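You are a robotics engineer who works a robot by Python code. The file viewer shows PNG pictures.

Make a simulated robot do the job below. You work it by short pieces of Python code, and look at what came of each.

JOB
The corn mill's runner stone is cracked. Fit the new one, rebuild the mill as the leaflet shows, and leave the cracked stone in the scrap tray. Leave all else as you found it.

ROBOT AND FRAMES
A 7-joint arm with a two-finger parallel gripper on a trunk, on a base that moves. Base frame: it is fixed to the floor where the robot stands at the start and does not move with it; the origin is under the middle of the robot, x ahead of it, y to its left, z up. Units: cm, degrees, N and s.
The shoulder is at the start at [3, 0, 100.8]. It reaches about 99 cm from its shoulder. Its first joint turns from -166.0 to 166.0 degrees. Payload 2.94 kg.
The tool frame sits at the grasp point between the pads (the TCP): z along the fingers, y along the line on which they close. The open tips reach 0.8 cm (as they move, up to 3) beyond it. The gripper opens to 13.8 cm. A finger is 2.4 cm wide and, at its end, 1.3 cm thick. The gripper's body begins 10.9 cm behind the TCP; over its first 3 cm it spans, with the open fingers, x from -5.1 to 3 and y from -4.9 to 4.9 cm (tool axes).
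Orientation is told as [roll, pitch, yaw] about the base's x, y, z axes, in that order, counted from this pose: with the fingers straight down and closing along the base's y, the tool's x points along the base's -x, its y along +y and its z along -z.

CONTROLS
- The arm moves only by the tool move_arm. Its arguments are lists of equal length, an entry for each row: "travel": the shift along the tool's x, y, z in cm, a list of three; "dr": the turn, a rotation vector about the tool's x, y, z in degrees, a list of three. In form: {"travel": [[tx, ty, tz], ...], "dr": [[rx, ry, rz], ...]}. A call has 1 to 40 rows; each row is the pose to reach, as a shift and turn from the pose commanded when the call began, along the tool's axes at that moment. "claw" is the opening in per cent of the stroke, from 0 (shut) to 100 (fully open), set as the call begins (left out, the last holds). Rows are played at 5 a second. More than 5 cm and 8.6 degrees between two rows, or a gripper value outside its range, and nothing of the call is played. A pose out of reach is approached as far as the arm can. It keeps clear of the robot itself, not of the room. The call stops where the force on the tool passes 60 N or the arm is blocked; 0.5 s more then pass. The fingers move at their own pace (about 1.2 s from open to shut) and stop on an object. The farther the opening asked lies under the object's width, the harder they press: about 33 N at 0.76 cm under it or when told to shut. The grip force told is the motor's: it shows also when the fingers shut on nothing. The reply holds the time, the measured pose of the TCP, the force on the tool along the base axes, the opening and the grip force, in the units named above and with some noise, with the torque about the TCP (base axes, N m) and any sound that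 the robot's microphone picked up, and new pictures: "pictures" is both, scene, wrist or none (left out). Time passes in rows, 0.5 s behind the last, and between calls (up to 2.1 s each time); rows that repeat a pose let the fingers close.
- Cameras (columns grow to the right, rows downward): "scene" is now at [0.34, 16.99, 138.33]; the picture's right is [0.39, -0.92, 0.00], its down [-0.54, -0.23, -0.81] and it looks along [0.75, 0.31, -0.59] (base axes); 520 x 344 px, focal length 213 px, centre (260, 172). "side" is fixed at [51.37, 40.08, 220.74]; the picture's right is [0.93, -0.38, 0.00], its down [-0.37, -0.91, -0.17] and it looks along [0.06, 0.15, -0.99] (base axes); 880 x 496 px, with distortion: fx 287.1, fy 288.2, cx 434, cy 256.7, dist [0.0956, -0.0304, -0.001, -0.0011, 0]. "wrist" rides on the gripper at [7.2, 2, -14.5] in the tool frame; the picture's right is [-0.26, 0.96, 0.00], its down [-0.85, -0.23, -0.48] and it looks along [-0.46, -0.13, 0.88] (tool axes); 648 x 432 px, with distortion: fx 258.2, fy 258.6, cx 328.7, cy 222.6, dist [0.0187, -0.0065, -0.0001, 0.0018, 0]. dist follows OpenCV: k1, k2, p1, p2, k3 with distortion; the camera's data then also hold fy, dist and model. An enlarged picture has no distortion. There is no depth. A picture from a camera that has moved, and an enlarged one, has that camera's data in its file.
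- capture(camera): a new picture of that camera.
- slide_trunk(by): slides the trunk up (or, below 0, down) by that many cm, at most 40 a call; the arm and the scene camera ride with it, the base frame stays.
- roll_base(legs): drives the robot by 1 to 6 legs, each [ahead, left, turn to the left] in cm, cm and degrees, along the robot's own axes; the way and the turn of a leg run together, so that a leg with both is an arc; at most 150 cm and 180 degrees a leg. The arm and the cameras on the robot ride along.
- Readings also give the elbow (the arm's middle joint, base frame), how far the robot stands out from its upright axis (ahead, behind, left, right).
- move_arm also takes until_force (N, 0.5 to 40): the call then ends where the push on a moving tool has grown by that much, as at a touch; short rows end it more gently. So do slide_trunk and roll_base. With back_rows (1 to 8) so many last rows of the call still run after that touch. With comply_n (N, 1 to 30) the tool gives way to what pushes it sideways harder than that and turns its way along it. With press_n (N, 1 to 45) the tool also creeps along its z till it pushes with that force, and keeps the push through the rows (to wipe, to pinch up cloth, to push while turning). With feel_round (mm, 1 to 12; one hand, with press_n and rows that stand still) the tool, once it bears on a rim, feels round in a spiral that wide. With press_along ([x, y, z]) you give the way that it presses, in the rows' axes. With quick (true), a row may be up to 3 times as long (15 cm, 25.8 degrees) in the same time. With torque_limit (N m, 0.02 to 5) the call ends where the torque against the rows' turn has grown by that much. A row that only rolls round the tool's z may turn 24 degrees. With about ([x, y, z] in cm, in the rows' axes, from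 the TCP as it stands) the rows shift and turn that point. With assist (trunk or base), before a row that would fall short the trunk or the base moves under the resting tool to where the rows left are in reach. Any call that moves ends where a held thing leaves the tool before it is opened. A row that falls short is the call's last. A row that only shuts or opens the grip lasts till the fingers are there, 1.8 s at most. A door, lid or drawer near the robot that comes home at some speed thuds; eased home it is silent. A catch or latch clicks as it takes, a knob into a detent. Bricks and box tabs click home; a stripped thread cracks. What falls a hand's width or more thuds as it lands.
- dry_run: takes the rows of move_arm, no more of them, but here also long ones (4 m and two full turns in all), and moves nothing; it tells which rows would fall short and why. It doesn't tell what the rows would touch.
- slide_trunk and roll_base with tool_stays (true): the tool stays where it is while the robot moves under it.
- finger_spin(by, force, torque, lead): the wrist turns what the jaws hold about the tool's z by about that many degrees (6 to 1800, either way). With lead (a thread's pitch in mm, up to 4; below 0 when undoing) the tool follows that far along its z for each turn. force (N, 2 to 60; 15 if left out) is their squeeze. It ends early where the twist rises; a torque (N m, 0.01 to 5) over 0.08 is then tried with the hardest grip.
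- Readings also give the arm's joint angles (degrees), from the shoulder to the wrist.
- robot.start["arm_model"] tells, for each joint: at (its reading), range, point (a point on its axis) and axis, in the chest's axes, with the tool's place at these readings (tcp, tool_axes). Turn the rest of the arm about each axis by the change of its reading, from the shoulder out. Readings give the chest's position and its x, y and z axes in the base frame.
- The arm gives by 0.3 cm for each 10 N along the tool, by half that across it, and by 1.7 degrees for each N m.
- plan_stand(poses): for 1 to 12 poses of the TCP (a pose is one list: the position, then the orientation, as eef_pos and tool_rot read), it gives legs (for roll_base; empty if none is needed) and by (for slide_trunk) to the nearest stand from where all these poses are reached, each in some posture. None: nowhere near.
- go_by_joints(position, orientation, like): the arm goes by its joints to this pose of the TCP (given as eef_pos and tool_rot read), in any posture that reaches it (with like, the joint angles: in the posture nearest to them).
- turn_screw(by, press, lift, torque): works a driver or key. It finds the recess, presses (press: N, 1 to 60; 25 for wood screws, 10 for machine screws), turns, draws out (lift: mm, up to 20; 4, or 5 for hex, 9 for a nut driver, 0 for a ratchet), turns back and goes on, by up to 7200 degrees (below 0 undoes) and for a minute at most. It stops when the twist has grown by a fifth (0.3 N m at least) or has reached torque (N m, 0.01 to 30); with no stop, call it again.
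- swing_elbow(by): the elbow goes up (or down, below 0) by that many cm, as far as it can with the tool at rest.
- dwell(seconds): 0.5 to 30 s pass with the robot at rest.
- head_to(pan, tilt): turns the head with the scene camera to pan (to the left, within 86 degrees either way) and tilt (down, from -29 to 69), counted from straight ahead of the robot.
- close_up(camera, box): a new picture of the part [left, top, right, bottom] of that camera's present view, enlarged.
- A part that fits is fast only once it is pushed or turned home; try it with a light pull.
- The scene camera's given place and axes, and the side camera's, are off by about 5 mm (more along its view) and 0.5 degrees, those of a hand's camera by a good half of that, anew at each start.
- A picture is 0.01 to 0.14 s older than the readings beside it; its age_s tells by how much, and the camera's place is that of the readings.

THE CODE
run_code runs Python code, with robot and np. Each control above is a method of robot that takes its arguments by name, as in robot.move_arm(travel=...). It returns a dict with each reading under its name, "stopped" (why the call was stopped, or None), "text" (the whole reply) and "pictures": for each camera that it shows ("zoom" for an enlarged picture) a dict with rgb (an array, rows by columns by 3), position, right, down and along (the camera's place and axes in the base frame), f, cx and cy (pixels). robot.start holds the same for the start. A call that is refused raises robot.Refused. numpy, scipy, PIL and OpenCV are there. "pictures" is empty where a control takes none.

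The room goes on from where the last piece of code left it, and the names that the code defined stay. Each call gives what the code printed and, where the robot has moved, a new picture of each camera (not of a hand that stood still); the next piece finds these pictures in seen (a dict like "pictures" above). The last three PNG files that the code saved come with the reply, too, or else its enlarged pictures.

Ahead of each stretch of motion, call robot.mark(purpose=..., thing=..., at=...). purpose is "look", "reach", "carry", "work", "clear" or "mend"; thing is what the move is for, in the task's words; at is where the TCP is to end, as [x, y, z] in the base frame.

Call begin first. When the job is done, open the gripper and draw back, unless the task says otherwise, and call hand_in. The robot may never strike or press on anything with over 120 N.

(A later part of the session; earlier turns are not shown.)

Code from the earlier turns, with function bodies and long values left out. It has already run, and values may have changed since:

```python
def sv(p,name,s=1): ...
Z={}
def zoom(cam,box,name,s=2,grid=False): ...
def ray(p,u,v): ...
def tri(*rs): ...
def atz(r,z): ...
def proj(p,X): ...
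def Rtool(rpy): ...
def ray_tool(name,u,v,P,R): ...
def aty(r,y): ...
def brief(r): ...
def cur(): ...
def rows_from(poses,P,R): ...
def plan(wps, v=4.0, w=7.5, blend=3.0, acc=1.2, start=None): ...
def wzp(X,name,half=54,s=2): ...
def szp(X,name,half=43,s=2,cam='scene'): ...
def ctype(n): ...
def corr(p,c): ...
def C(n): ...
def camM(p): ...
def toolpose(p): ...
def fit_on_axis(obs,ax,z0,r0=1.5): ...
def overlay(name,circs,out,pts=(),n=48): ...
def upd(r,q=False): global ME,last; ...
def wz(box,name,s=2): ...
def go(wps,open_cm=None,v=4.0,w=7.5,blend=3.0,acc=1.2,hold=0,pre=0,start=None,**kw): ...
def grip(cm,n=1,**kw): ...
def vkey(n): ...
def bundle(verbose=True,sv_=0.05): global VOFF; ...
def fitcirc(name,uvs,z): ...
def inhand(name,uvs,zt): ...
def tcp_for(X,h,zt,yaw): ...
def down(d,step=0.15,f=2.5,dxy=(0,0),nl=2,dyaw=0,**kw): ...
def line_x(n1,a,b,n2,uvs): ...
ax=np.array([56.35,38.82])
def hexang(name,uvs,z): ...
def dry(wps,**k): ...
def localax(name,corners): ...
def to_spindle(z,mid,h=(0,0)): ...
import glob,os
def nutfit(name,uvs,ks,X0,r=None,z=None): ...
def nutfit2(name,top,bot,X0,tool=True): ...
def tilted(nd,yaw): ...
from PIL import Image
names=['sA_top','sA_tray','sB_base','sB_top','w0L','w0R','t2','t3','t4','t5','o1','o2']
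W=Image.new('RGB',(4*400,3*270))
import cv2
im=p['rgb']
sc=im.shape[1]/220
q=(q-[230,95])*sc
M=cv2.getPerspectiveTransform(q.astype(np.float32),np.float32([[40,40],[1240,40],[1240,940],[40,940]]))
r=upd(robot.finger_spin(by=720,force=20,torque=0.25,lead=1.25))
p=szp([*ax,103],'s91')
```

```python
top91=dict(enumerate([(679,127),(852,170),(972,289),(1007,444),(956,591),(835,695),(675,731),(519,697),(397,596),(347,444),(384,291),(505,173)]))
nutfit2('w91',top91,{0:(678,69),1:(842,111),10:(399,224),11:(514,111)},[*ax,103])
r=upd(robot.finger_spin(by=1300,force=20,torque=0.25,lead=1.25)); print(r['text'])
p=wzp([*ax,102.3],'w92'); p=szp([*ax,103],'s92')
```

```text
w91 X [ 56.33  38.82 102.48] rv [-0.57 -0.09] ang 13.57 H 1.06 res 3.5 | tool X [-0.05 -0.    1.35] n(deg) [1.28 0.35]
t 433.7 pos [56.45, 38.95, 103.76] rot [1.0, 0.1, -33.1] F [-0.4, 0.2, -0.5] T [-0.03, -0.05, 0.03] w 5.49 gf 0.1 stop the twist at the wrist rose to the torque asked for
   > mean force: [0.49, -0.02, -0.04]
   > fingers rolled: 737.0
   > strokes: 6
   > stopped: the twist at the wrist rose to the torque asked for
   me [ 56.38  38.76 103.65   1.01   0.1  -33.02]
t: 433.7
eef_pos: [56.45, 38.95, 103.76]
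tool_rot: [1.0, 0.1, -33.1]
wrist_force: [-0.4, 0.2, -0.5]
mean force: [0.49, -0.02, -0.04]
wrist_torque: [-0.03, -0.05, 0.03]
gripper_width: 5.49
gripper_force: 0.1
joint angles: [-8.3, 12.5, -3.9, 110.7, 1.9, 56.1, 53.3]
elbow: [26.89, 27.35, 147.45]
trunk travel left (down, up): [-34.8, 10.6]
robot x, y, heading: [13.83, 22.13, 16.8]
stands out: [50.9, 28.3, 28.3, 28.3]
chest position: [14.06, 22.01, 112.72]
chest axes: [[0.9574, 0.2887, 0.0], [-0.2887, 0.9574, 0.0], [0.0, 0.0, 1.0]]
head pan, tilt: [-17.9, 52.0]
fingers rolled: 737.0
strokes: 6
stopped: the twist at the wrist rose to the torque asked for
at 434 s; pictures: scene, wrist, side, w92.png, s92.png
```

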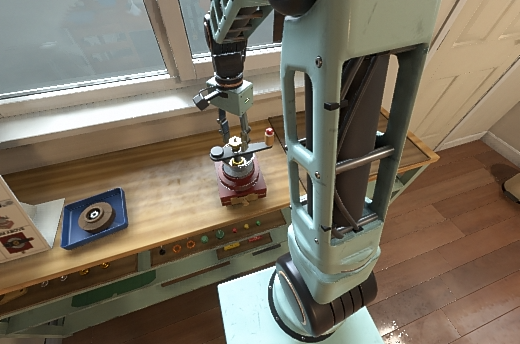

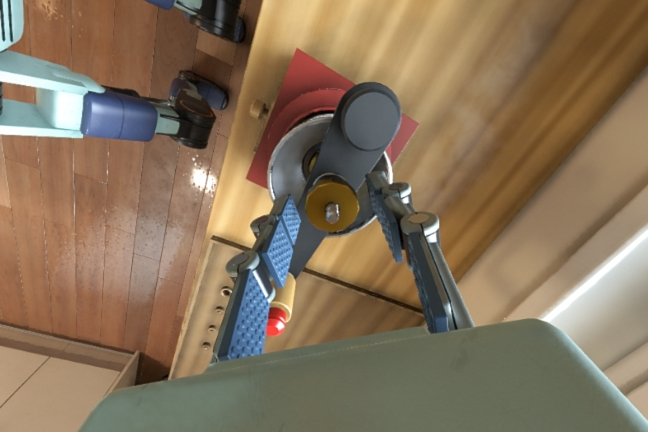

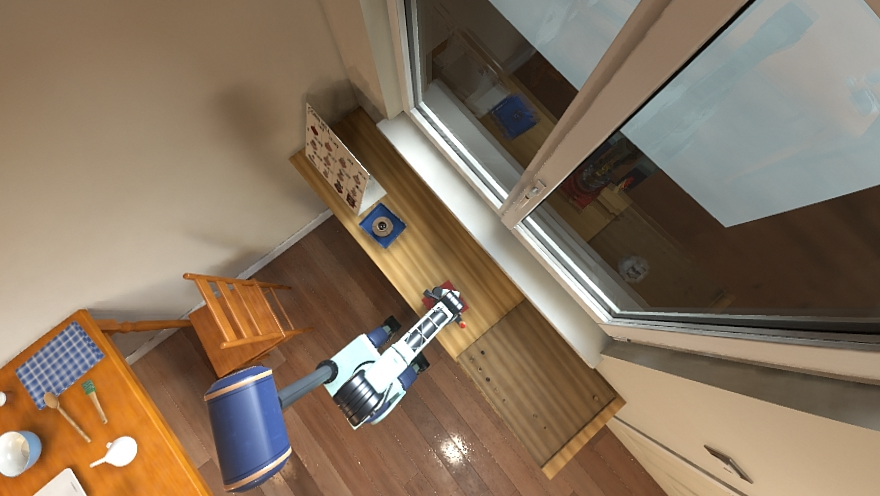

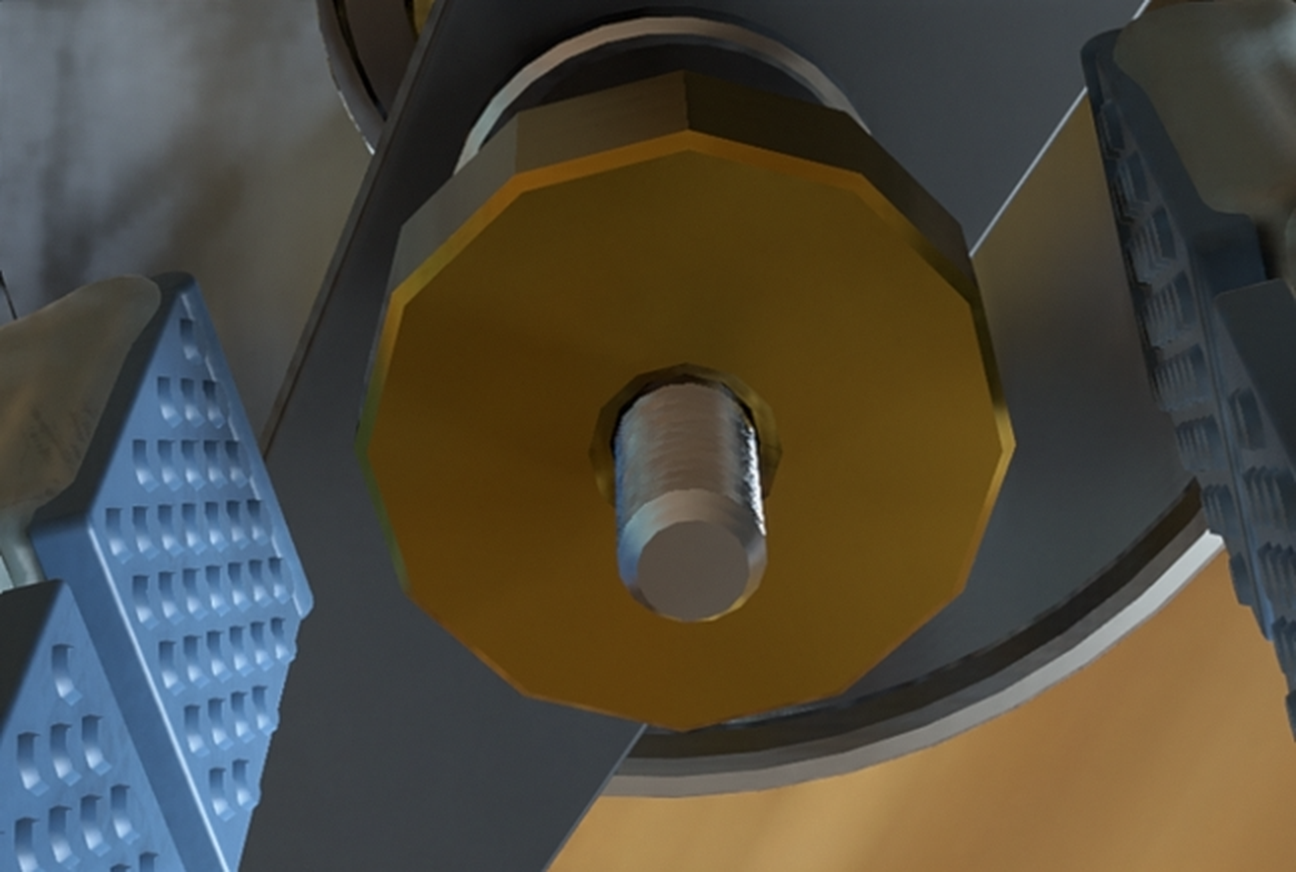

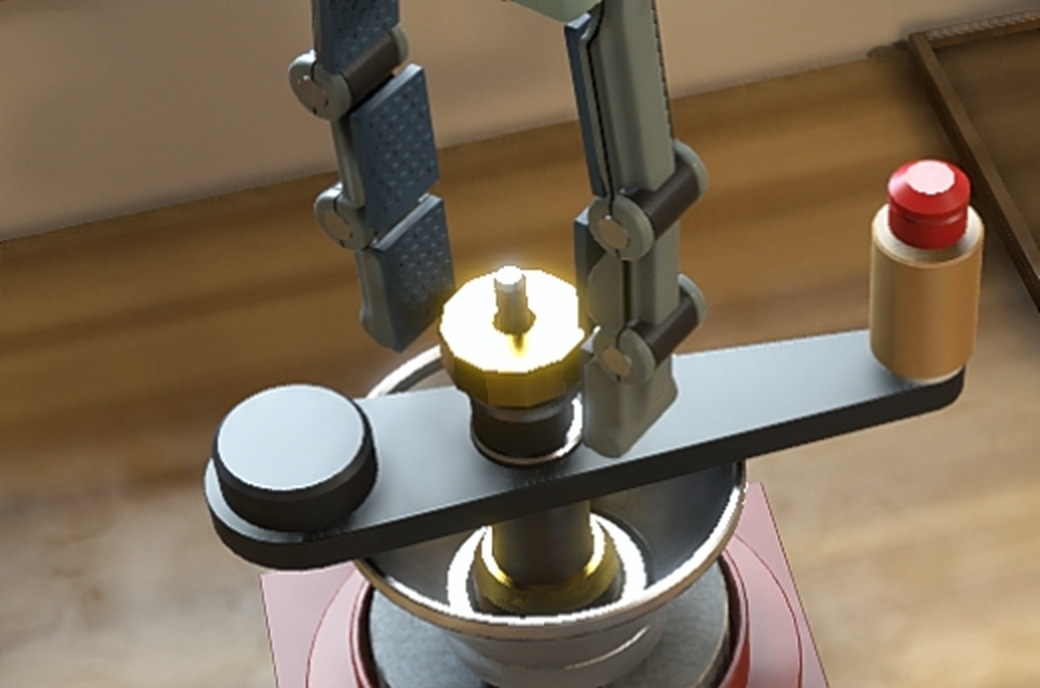

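View /workdir/runs/start0/w7.png

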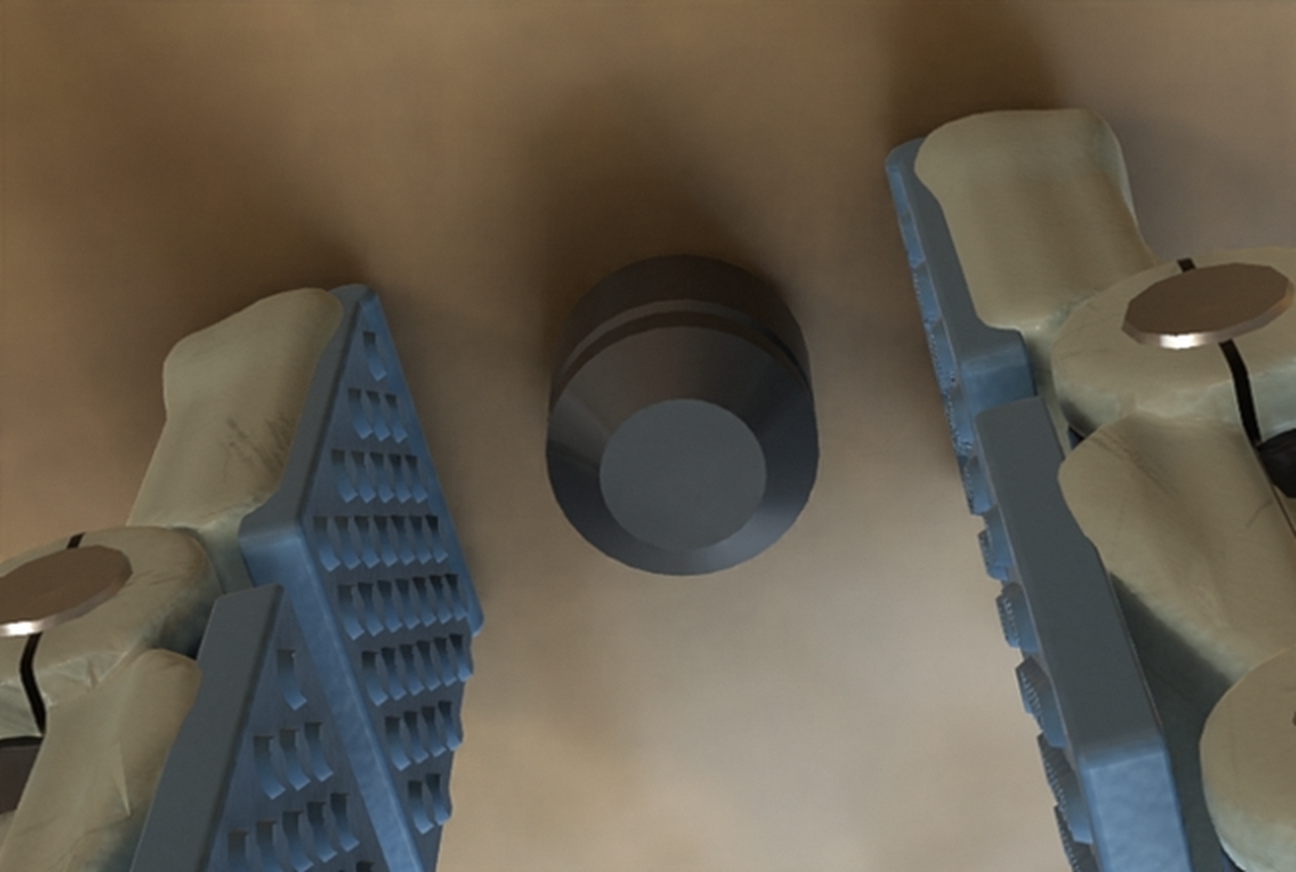

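View /workdir/runs/start0/w4.png

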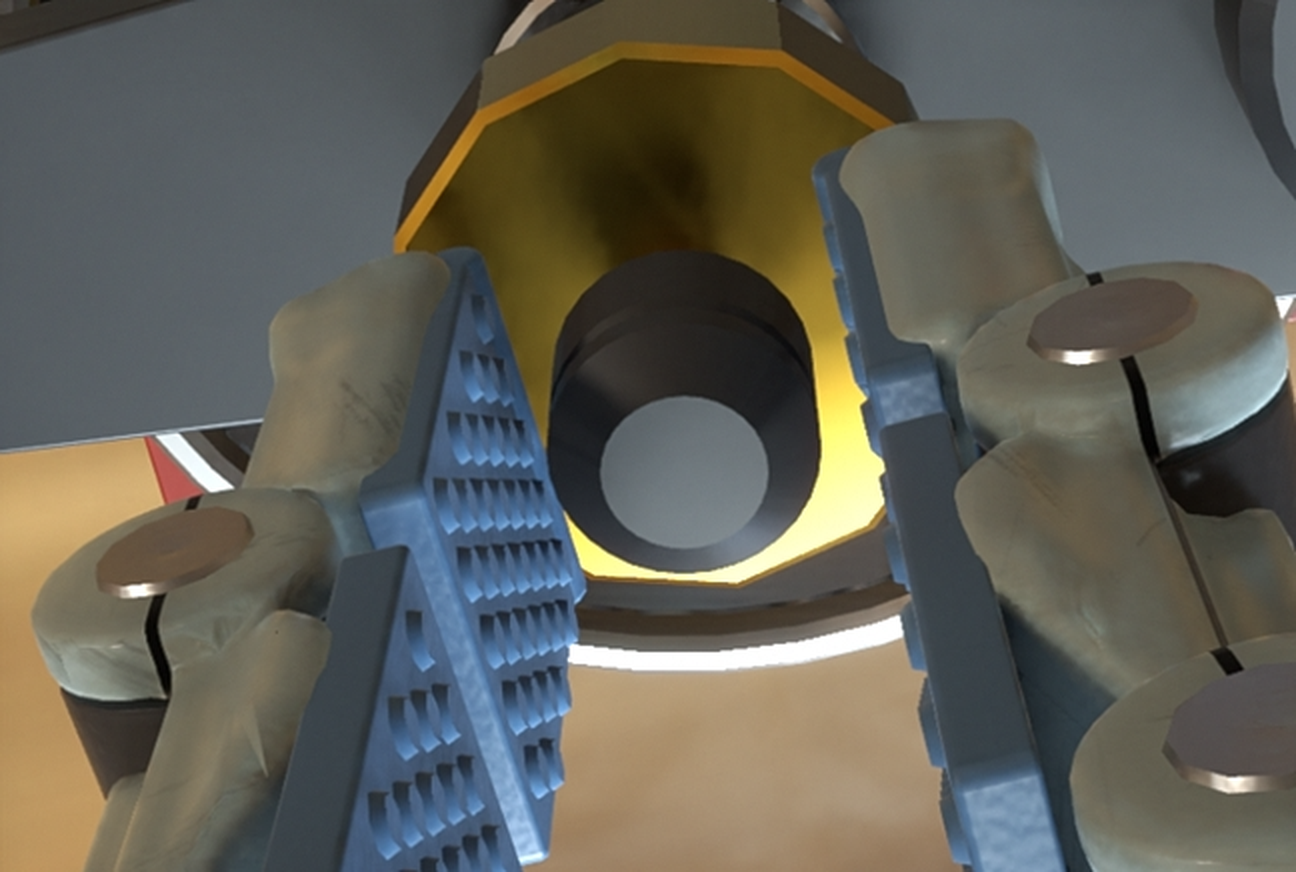

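View /workdir/runs/start0/sC.png

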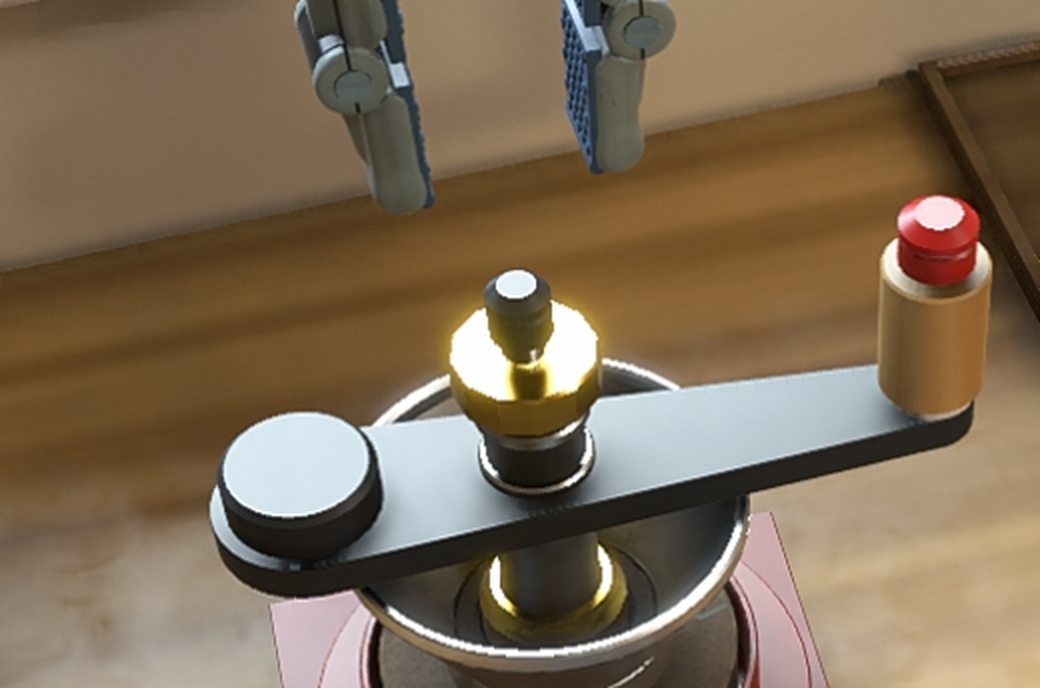

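```python
CXY=np.array([64.33,11.85]); kyaw=16.8
robot.mark(purpose='reach',thing='cap',at=[*CXY.tolist(),83.95])
r=go([[*ME[:2],111,ME[5]],[62.5,16,110.5,5],[*CXY,97,kyaw],[*CXY,85.6,kyaw]],blend=[2.2,5,5],hold=1,open_cm=4.9)
p=wzp([*CXY,82],'w93'); p=szp([*ax,102],'s93')
```

```text
t 437.5 pos [64.31, 12.11, 85.8] rot [0.3, -0.2, 16.9] F [-0.1, 0.1, -0.2] T [0.0, 0.02, -0.01] w 4.88 gf 0.0 stop None
   > joints allow a turn about the tool's z of: [250.0, -190.0]
   me [64.31 11.91 85.73  0.25 -0.05 16.91]
at 437 s; pictures: scene, wrist, side, w93.png, s93.png
```

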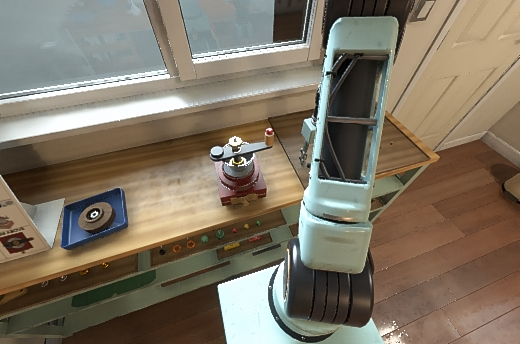

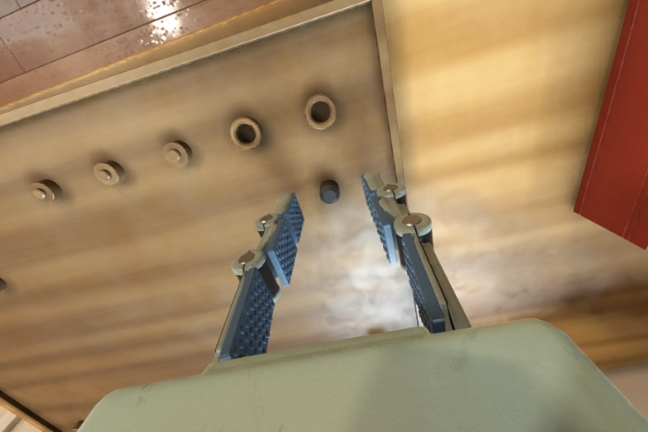

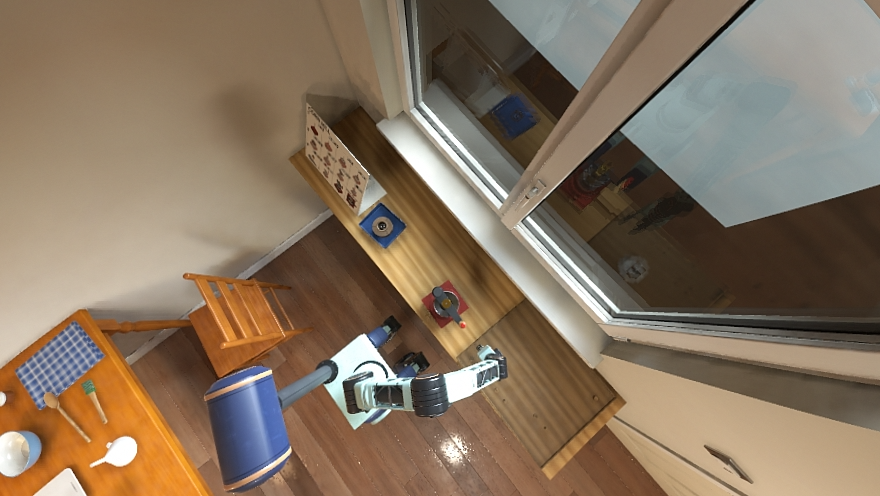

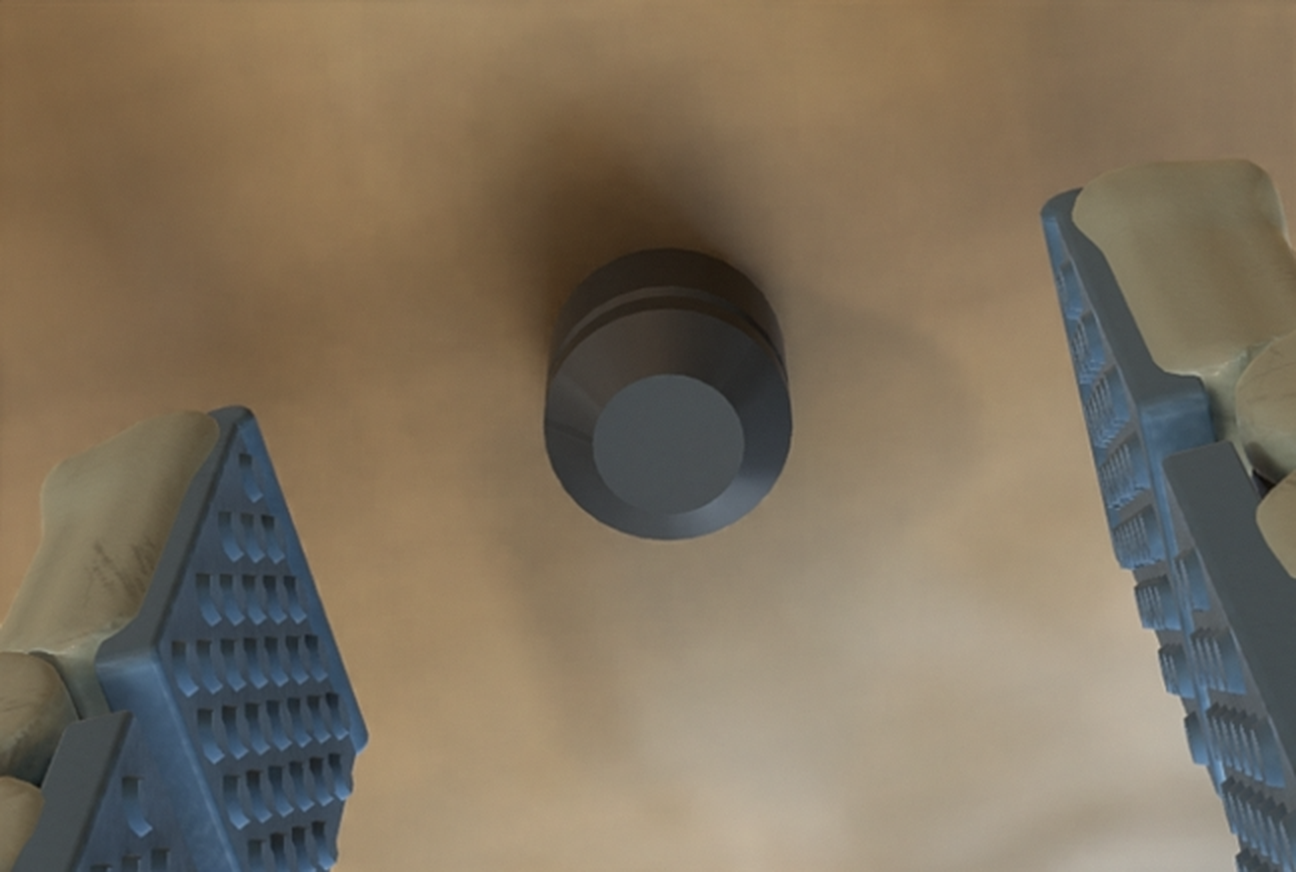

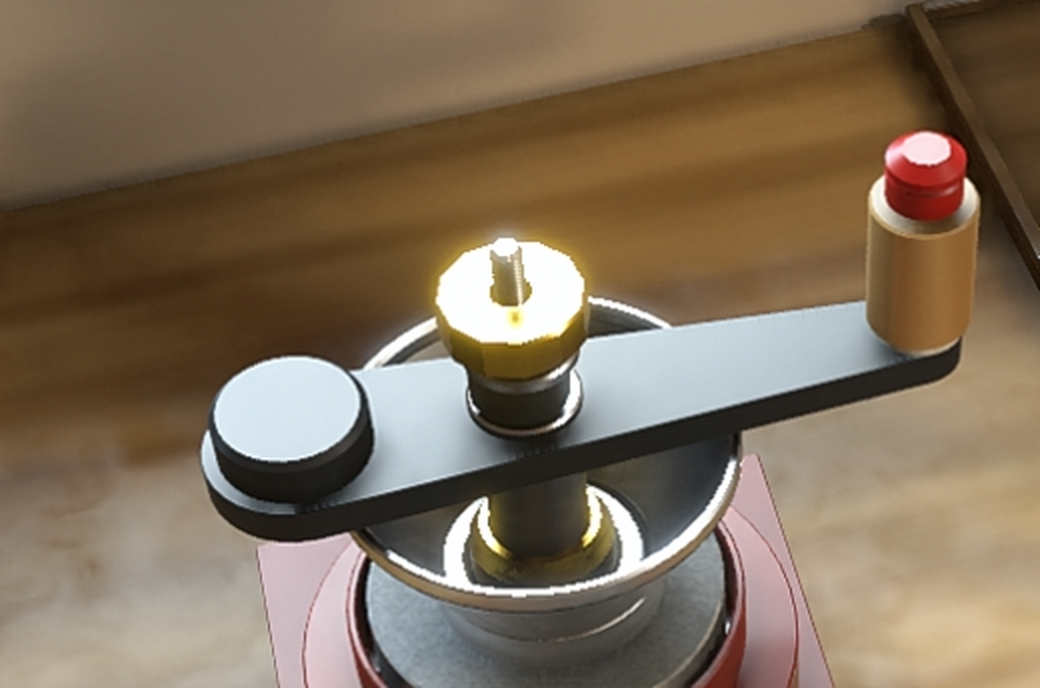

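```python
c,res=fitcirc('w93',[(593,444),(745,444),(669,374),(669,514)],82.25); print(c,res)
t=ME[:2]+(c[:2]-ME[:2])*0.7
r=go([[t[0],t[1],84.15,kyaw]],hold=1,open_cm=2.7)
p=wzp([*c[:2],82],'w94')
```

```text
[64.32 11.8   0.48] 0.002
t 438.3 pos [64.47, 11.96, 84.24] rot [-0.2, 0.1, 16.8] F [0.1, -0.1, 0.0] T [0.06, -0.01, -0.03] w 2.69 gf 0.0 stop None
   > joints allow a turn about the tool's z of: [250.0, -190.0]
   me [64.42 11.84 84.13 -0.21 -0.04 16.99]
at 438 s; pictures: scene, wrist, side, w94.png
```

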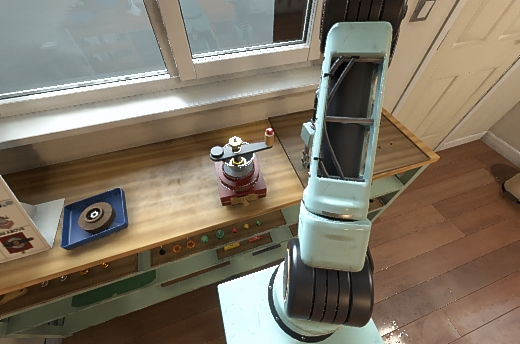

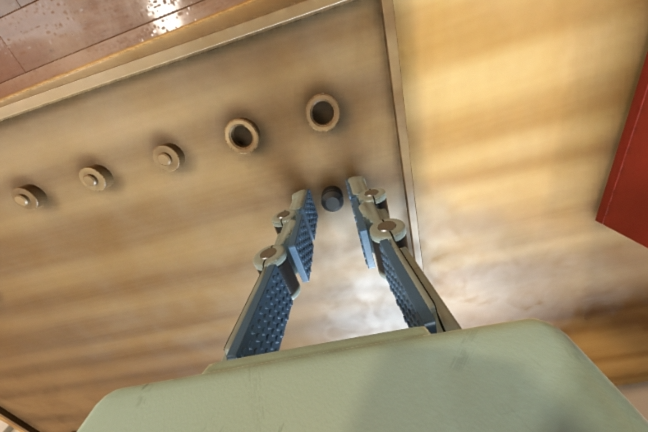

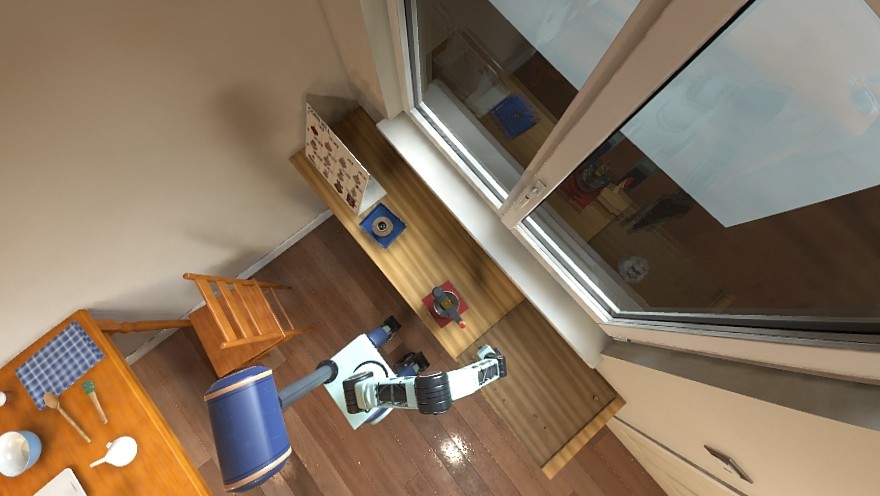

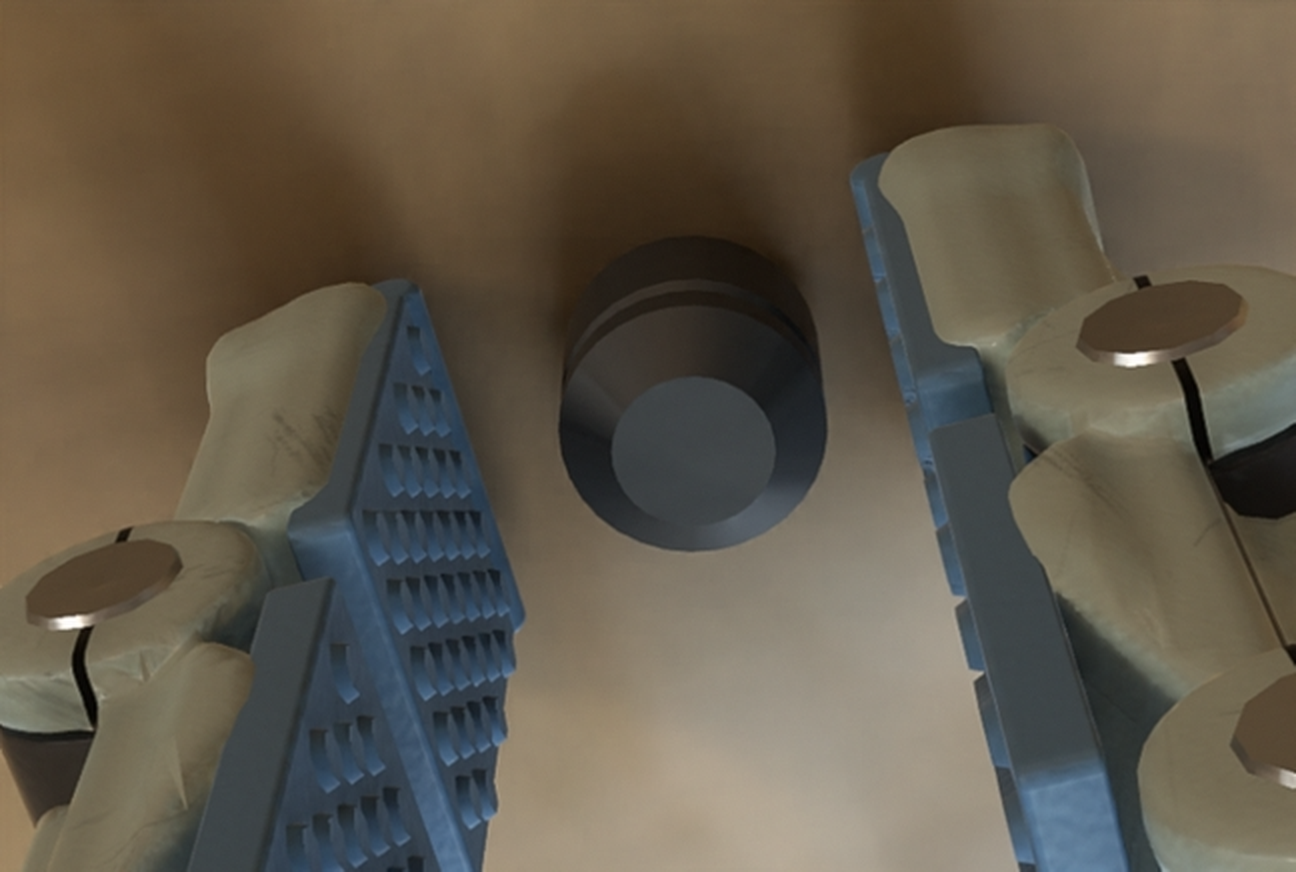

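```python
print(inhand('w94',[(611,451),(775,451),(693,376),(693,525)],ME[2]-82.25))
r=upd(robot.move_arm(travel=[[0,0.03,0.1],[0,0.03,0.1]],dr=[[0,0,0]]*2,claw=0.6/13.8*100))
p=wzp([*c[:2],82],'w95')
```

```text
[0.08 0.08 0.48]
t 438.8 pos [64.39, 11.99, 83.91] rot [-0.2, 0.1, 16.8] F [0.6, -0.1, 0.0] T [0.0, -0.02, -0.04] w 1.58 gf 17.7 stop None
   > joints allow a turn about the tool's z of: [250.0, -190.0]
   me [64.48 11.98 84.05 -0.2  -0.06 16.93]
at 439 s; pictures: scene, wrist, side, w95.png
```

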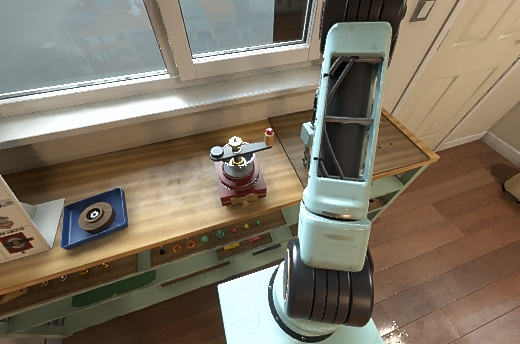

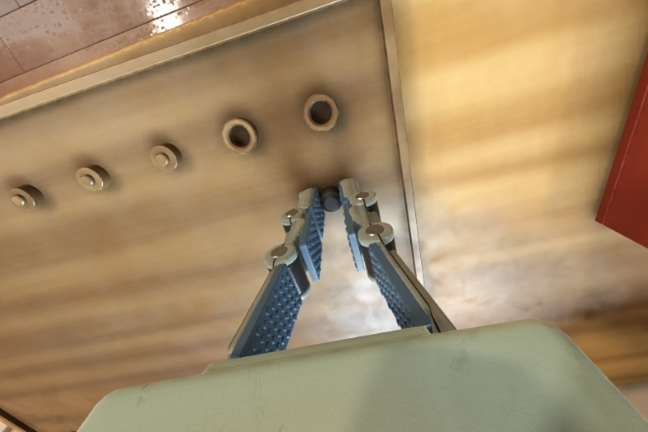

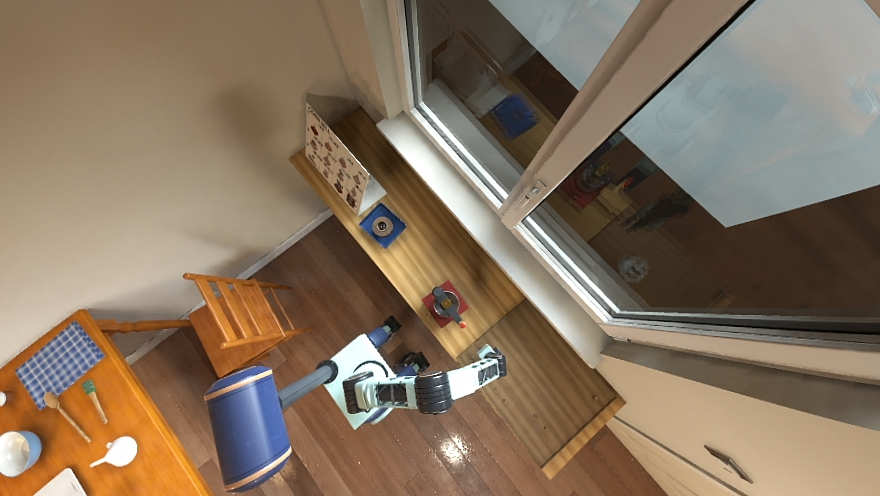

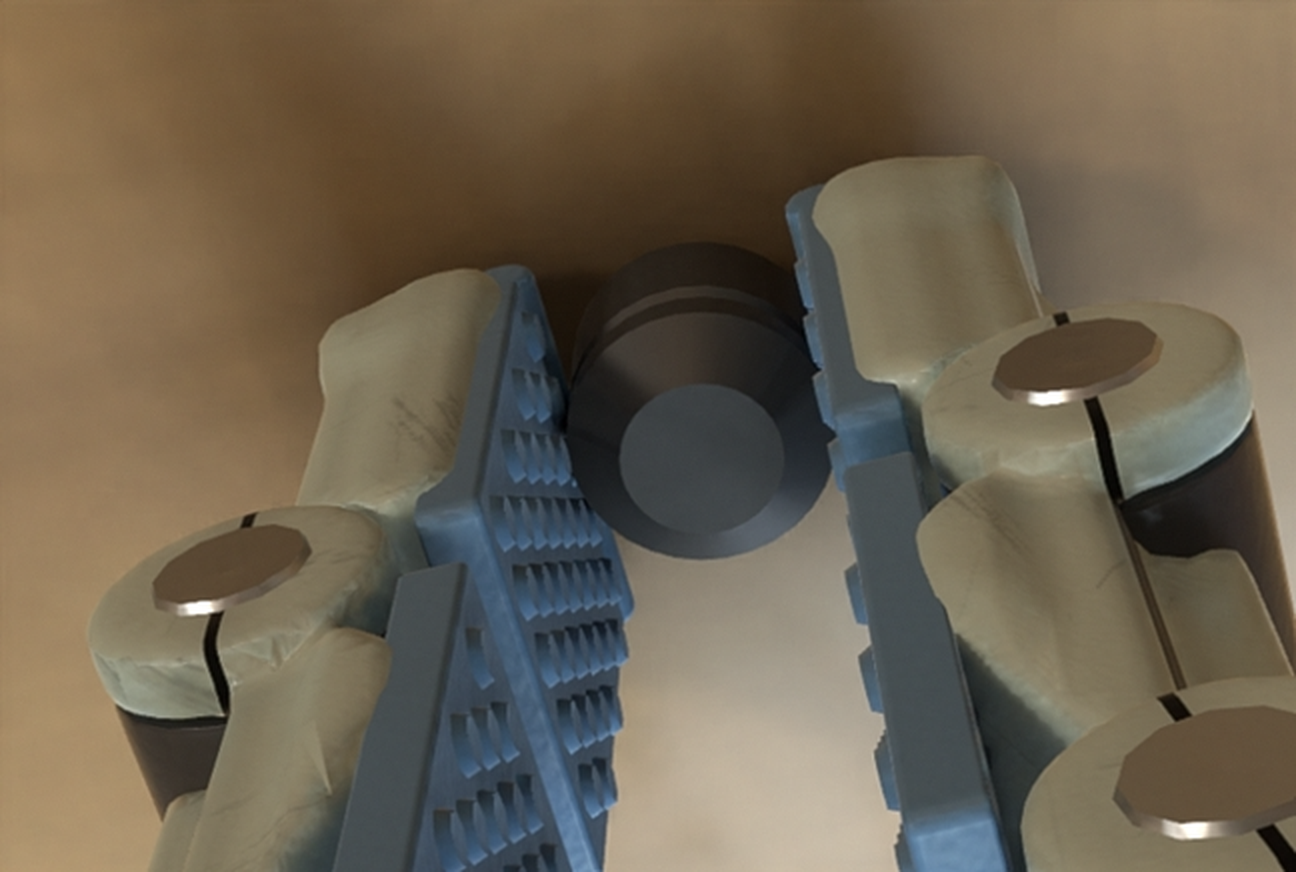

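```python
ztop=ME[2]-82.25; zbot=ztop+1.58
h=inhand('w95',[(620,458),(784,458),(702,383),(702,533)],ztop); print(h,ztop)
t=tcp_for([*ax,0],h[:2],0,kyaw)[:2]
robot.mark(purpose='carry',thing='cap',at=[float(t[0]),float(t[1]),107.3])
r=go([[*ME[:2],98,kyaw],[62.5,16,112,kyaw],[*t,112,kyaw],[*t,103.91+zbot+0.6,kyaw]],blend=[5,5,2],acc=0.8,hold=2,pre=1)
p=wzp([*ax,104.0],'w96'); p=szp([*ax,104],'s96')
```

```text
[ 0.11 -0.01  0.48] 1.8042583821318203
t 443.3 pos [56.28, 38.81, 107.87] rot [0.2, 0.2, 16.9] F [1.1, 0.1, -0.7] T [-0.02, 0.02, -0.02] w 1.58 gf 30.4 stop None
   > mean force: [0.31, 0.34, -0.36]
   > joints allow a turn about the tool's z of: [170.0, -180.0]
   me [ 56.37  38.79 107.82   0.19   0.2   16.98]
at 443 s; pictures: scene, wrist, side, w96.png, s96.png
```

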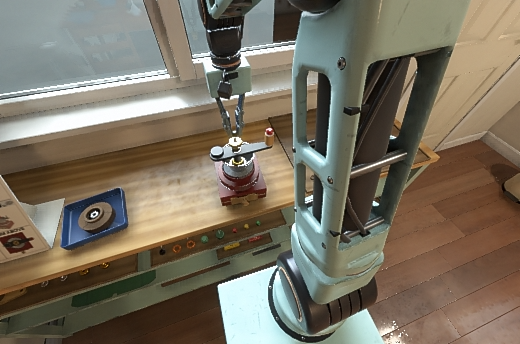

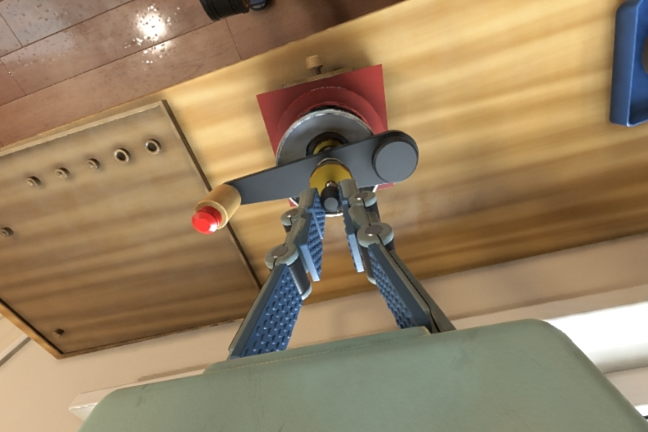

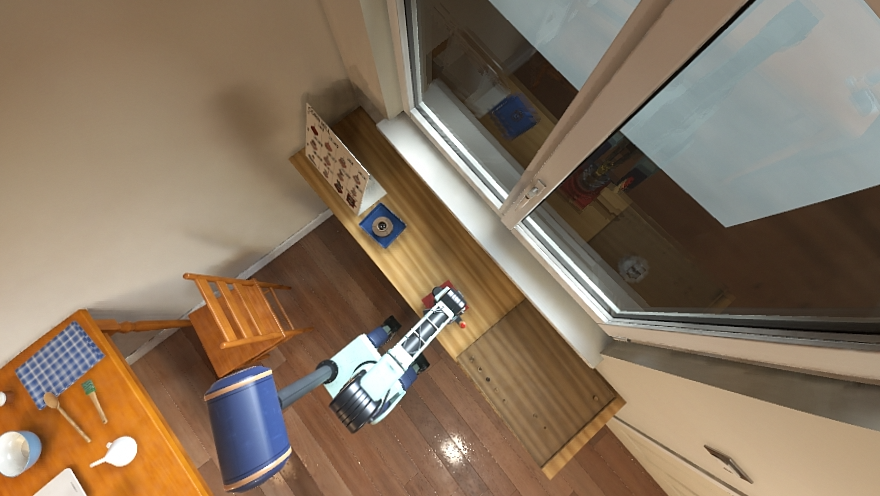

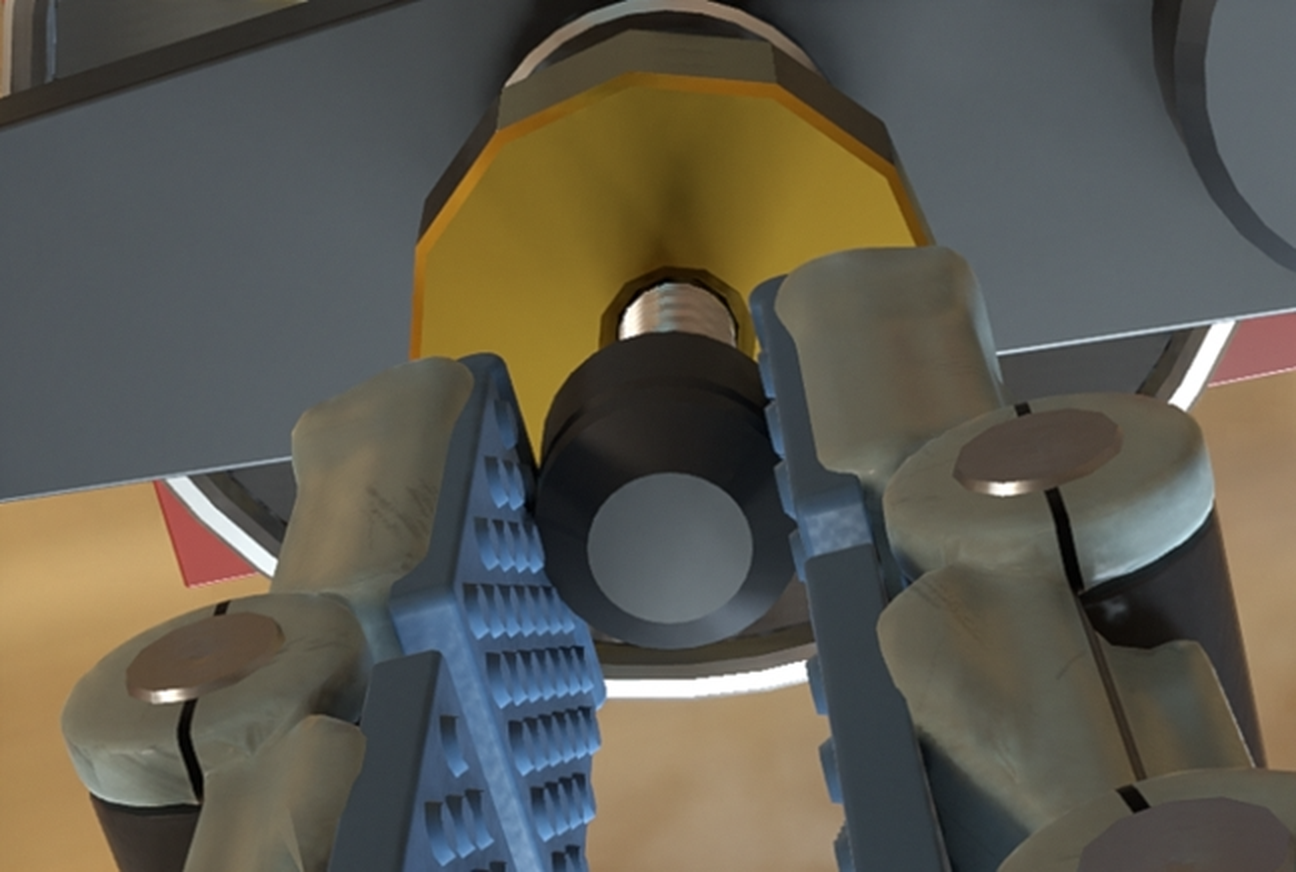

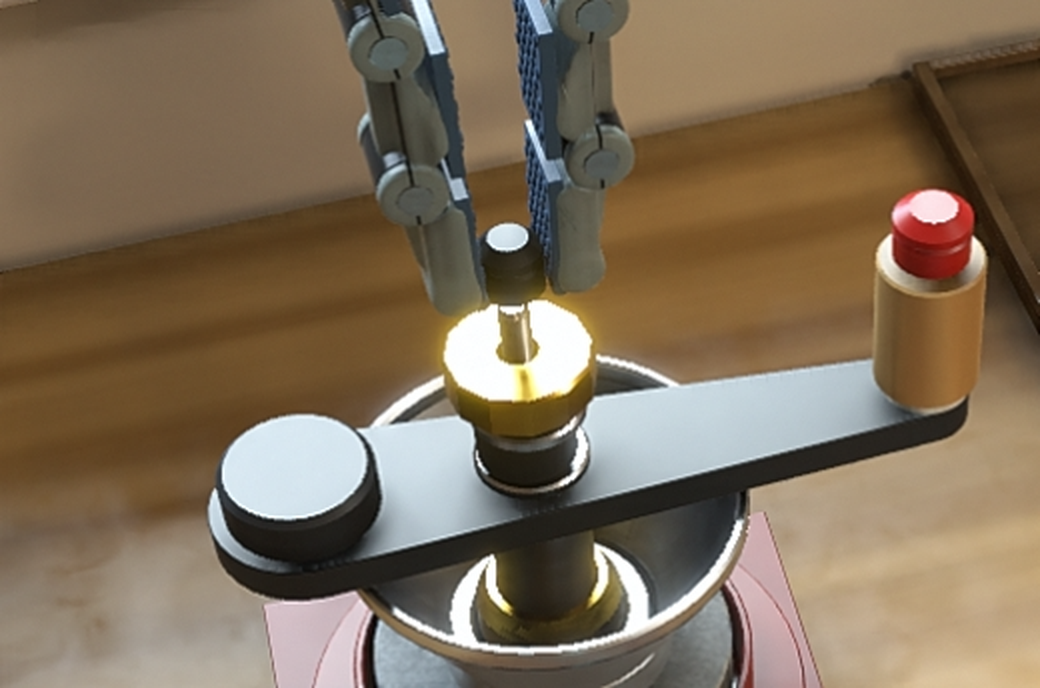

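```python
nv=[(415,246),(497,130),(629,70),(775,83),(891,166)]
for z in (102.2,102.3,102.4): print(z,fitcirc('w96',nv,z))
print(fitcirc('w96',[(602,316),(630,281),(670,265),(710,271),(741,294)],102.4))
c,res=fitcirc('w96',[(587,548),(752,547),(669,472),(669,623)],ME[2]-ztop); print(c,res)
# reference: the cap seated, in w4
print('ref',fitcirc('w4',[(395,236),(479,109),(619,42),(780,49)],102.3),fitcirc('w4',[(600,472),(768,472),(684,395),(684,548)],104.55))
```

```text
102.2 (array([56.36, 38.83,  1.9 ]), 0.003)
102.3 (array([56.32, 38.83,  1.89]), 0.003)
102.4 (array([56.29, 38.82,  1.88]), 0.003)
(array([56.33, 38.84,  0.55]), 0.004)
[56.26 38.75  0.48] 0.0
ref (array([56.39, 38.93,  1.91]), 0.004) (array([56.34, 38.92,  0.48]), 0.001)
at 443 s; pictures: none, as the robot has not moved
```

```python
robot.mark(purpose='work',thing='cap',at=[float(ME[0]+0.03),float(ME[1]+0.06),106.35])
r=down(2.1,step=0.14,f=18,dxy=(0.03,0.06),nl=1); print(r['text'])
p=wzp([*ax,104.0],'w97'); p=szp([*ax,104],'s97')
```

```text
t 446.5 pos [56.51, 38.93, 106.3] rot [0.1, -0.1, 16.9] F [0.1, -0.4, 12.4] T [-0.05, 0.04, 0.0] w 1.58 gf 31.0 stop None
   > joints allow a turn about the tool's z of: [170.0, -180.0]
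   > heard: snap
   me [ 56.42  38.81 106.25   0.12  -0.11  16.95]
t: 446.5
eef_pos: [56.51, 38.93, 106.3]
tool_rot: [0.1, -0.1, 16.9]
wrist_force: [0.1, -0.4, 12.4]
wrist_torque: [-0.05, 0.04, 0.0]
gripper_width: 1.58
gripper_force: 31.0
joint angles: [-3.1, 11.6, 2.3, 107.3, -0.4, 61.1, 5.5]
elbow: [26.61, 26.43, 147.56]
joints allow a turn about the tool's z of: [170.0, -180.0]
trunk travel left (down, up): [-34.8, 10.6]
robot x, y, heading: [13.83, 22.13, 16.8]
stands out: [50.7, 28.3, 28.3, 28.3]
chest position: [13.86, 21.95, 112.75]
chest axes: [[0.9574, 0.2887, 0.0011], [-0.2887, 0.9574, 0.0], [-0.001, -0.0003, 1.0]]
head pan, tilt: [-17.9, 52.0]
heard: snap
at 447 s; pictures: scene, wrist, side, w97.png, s97.png
```

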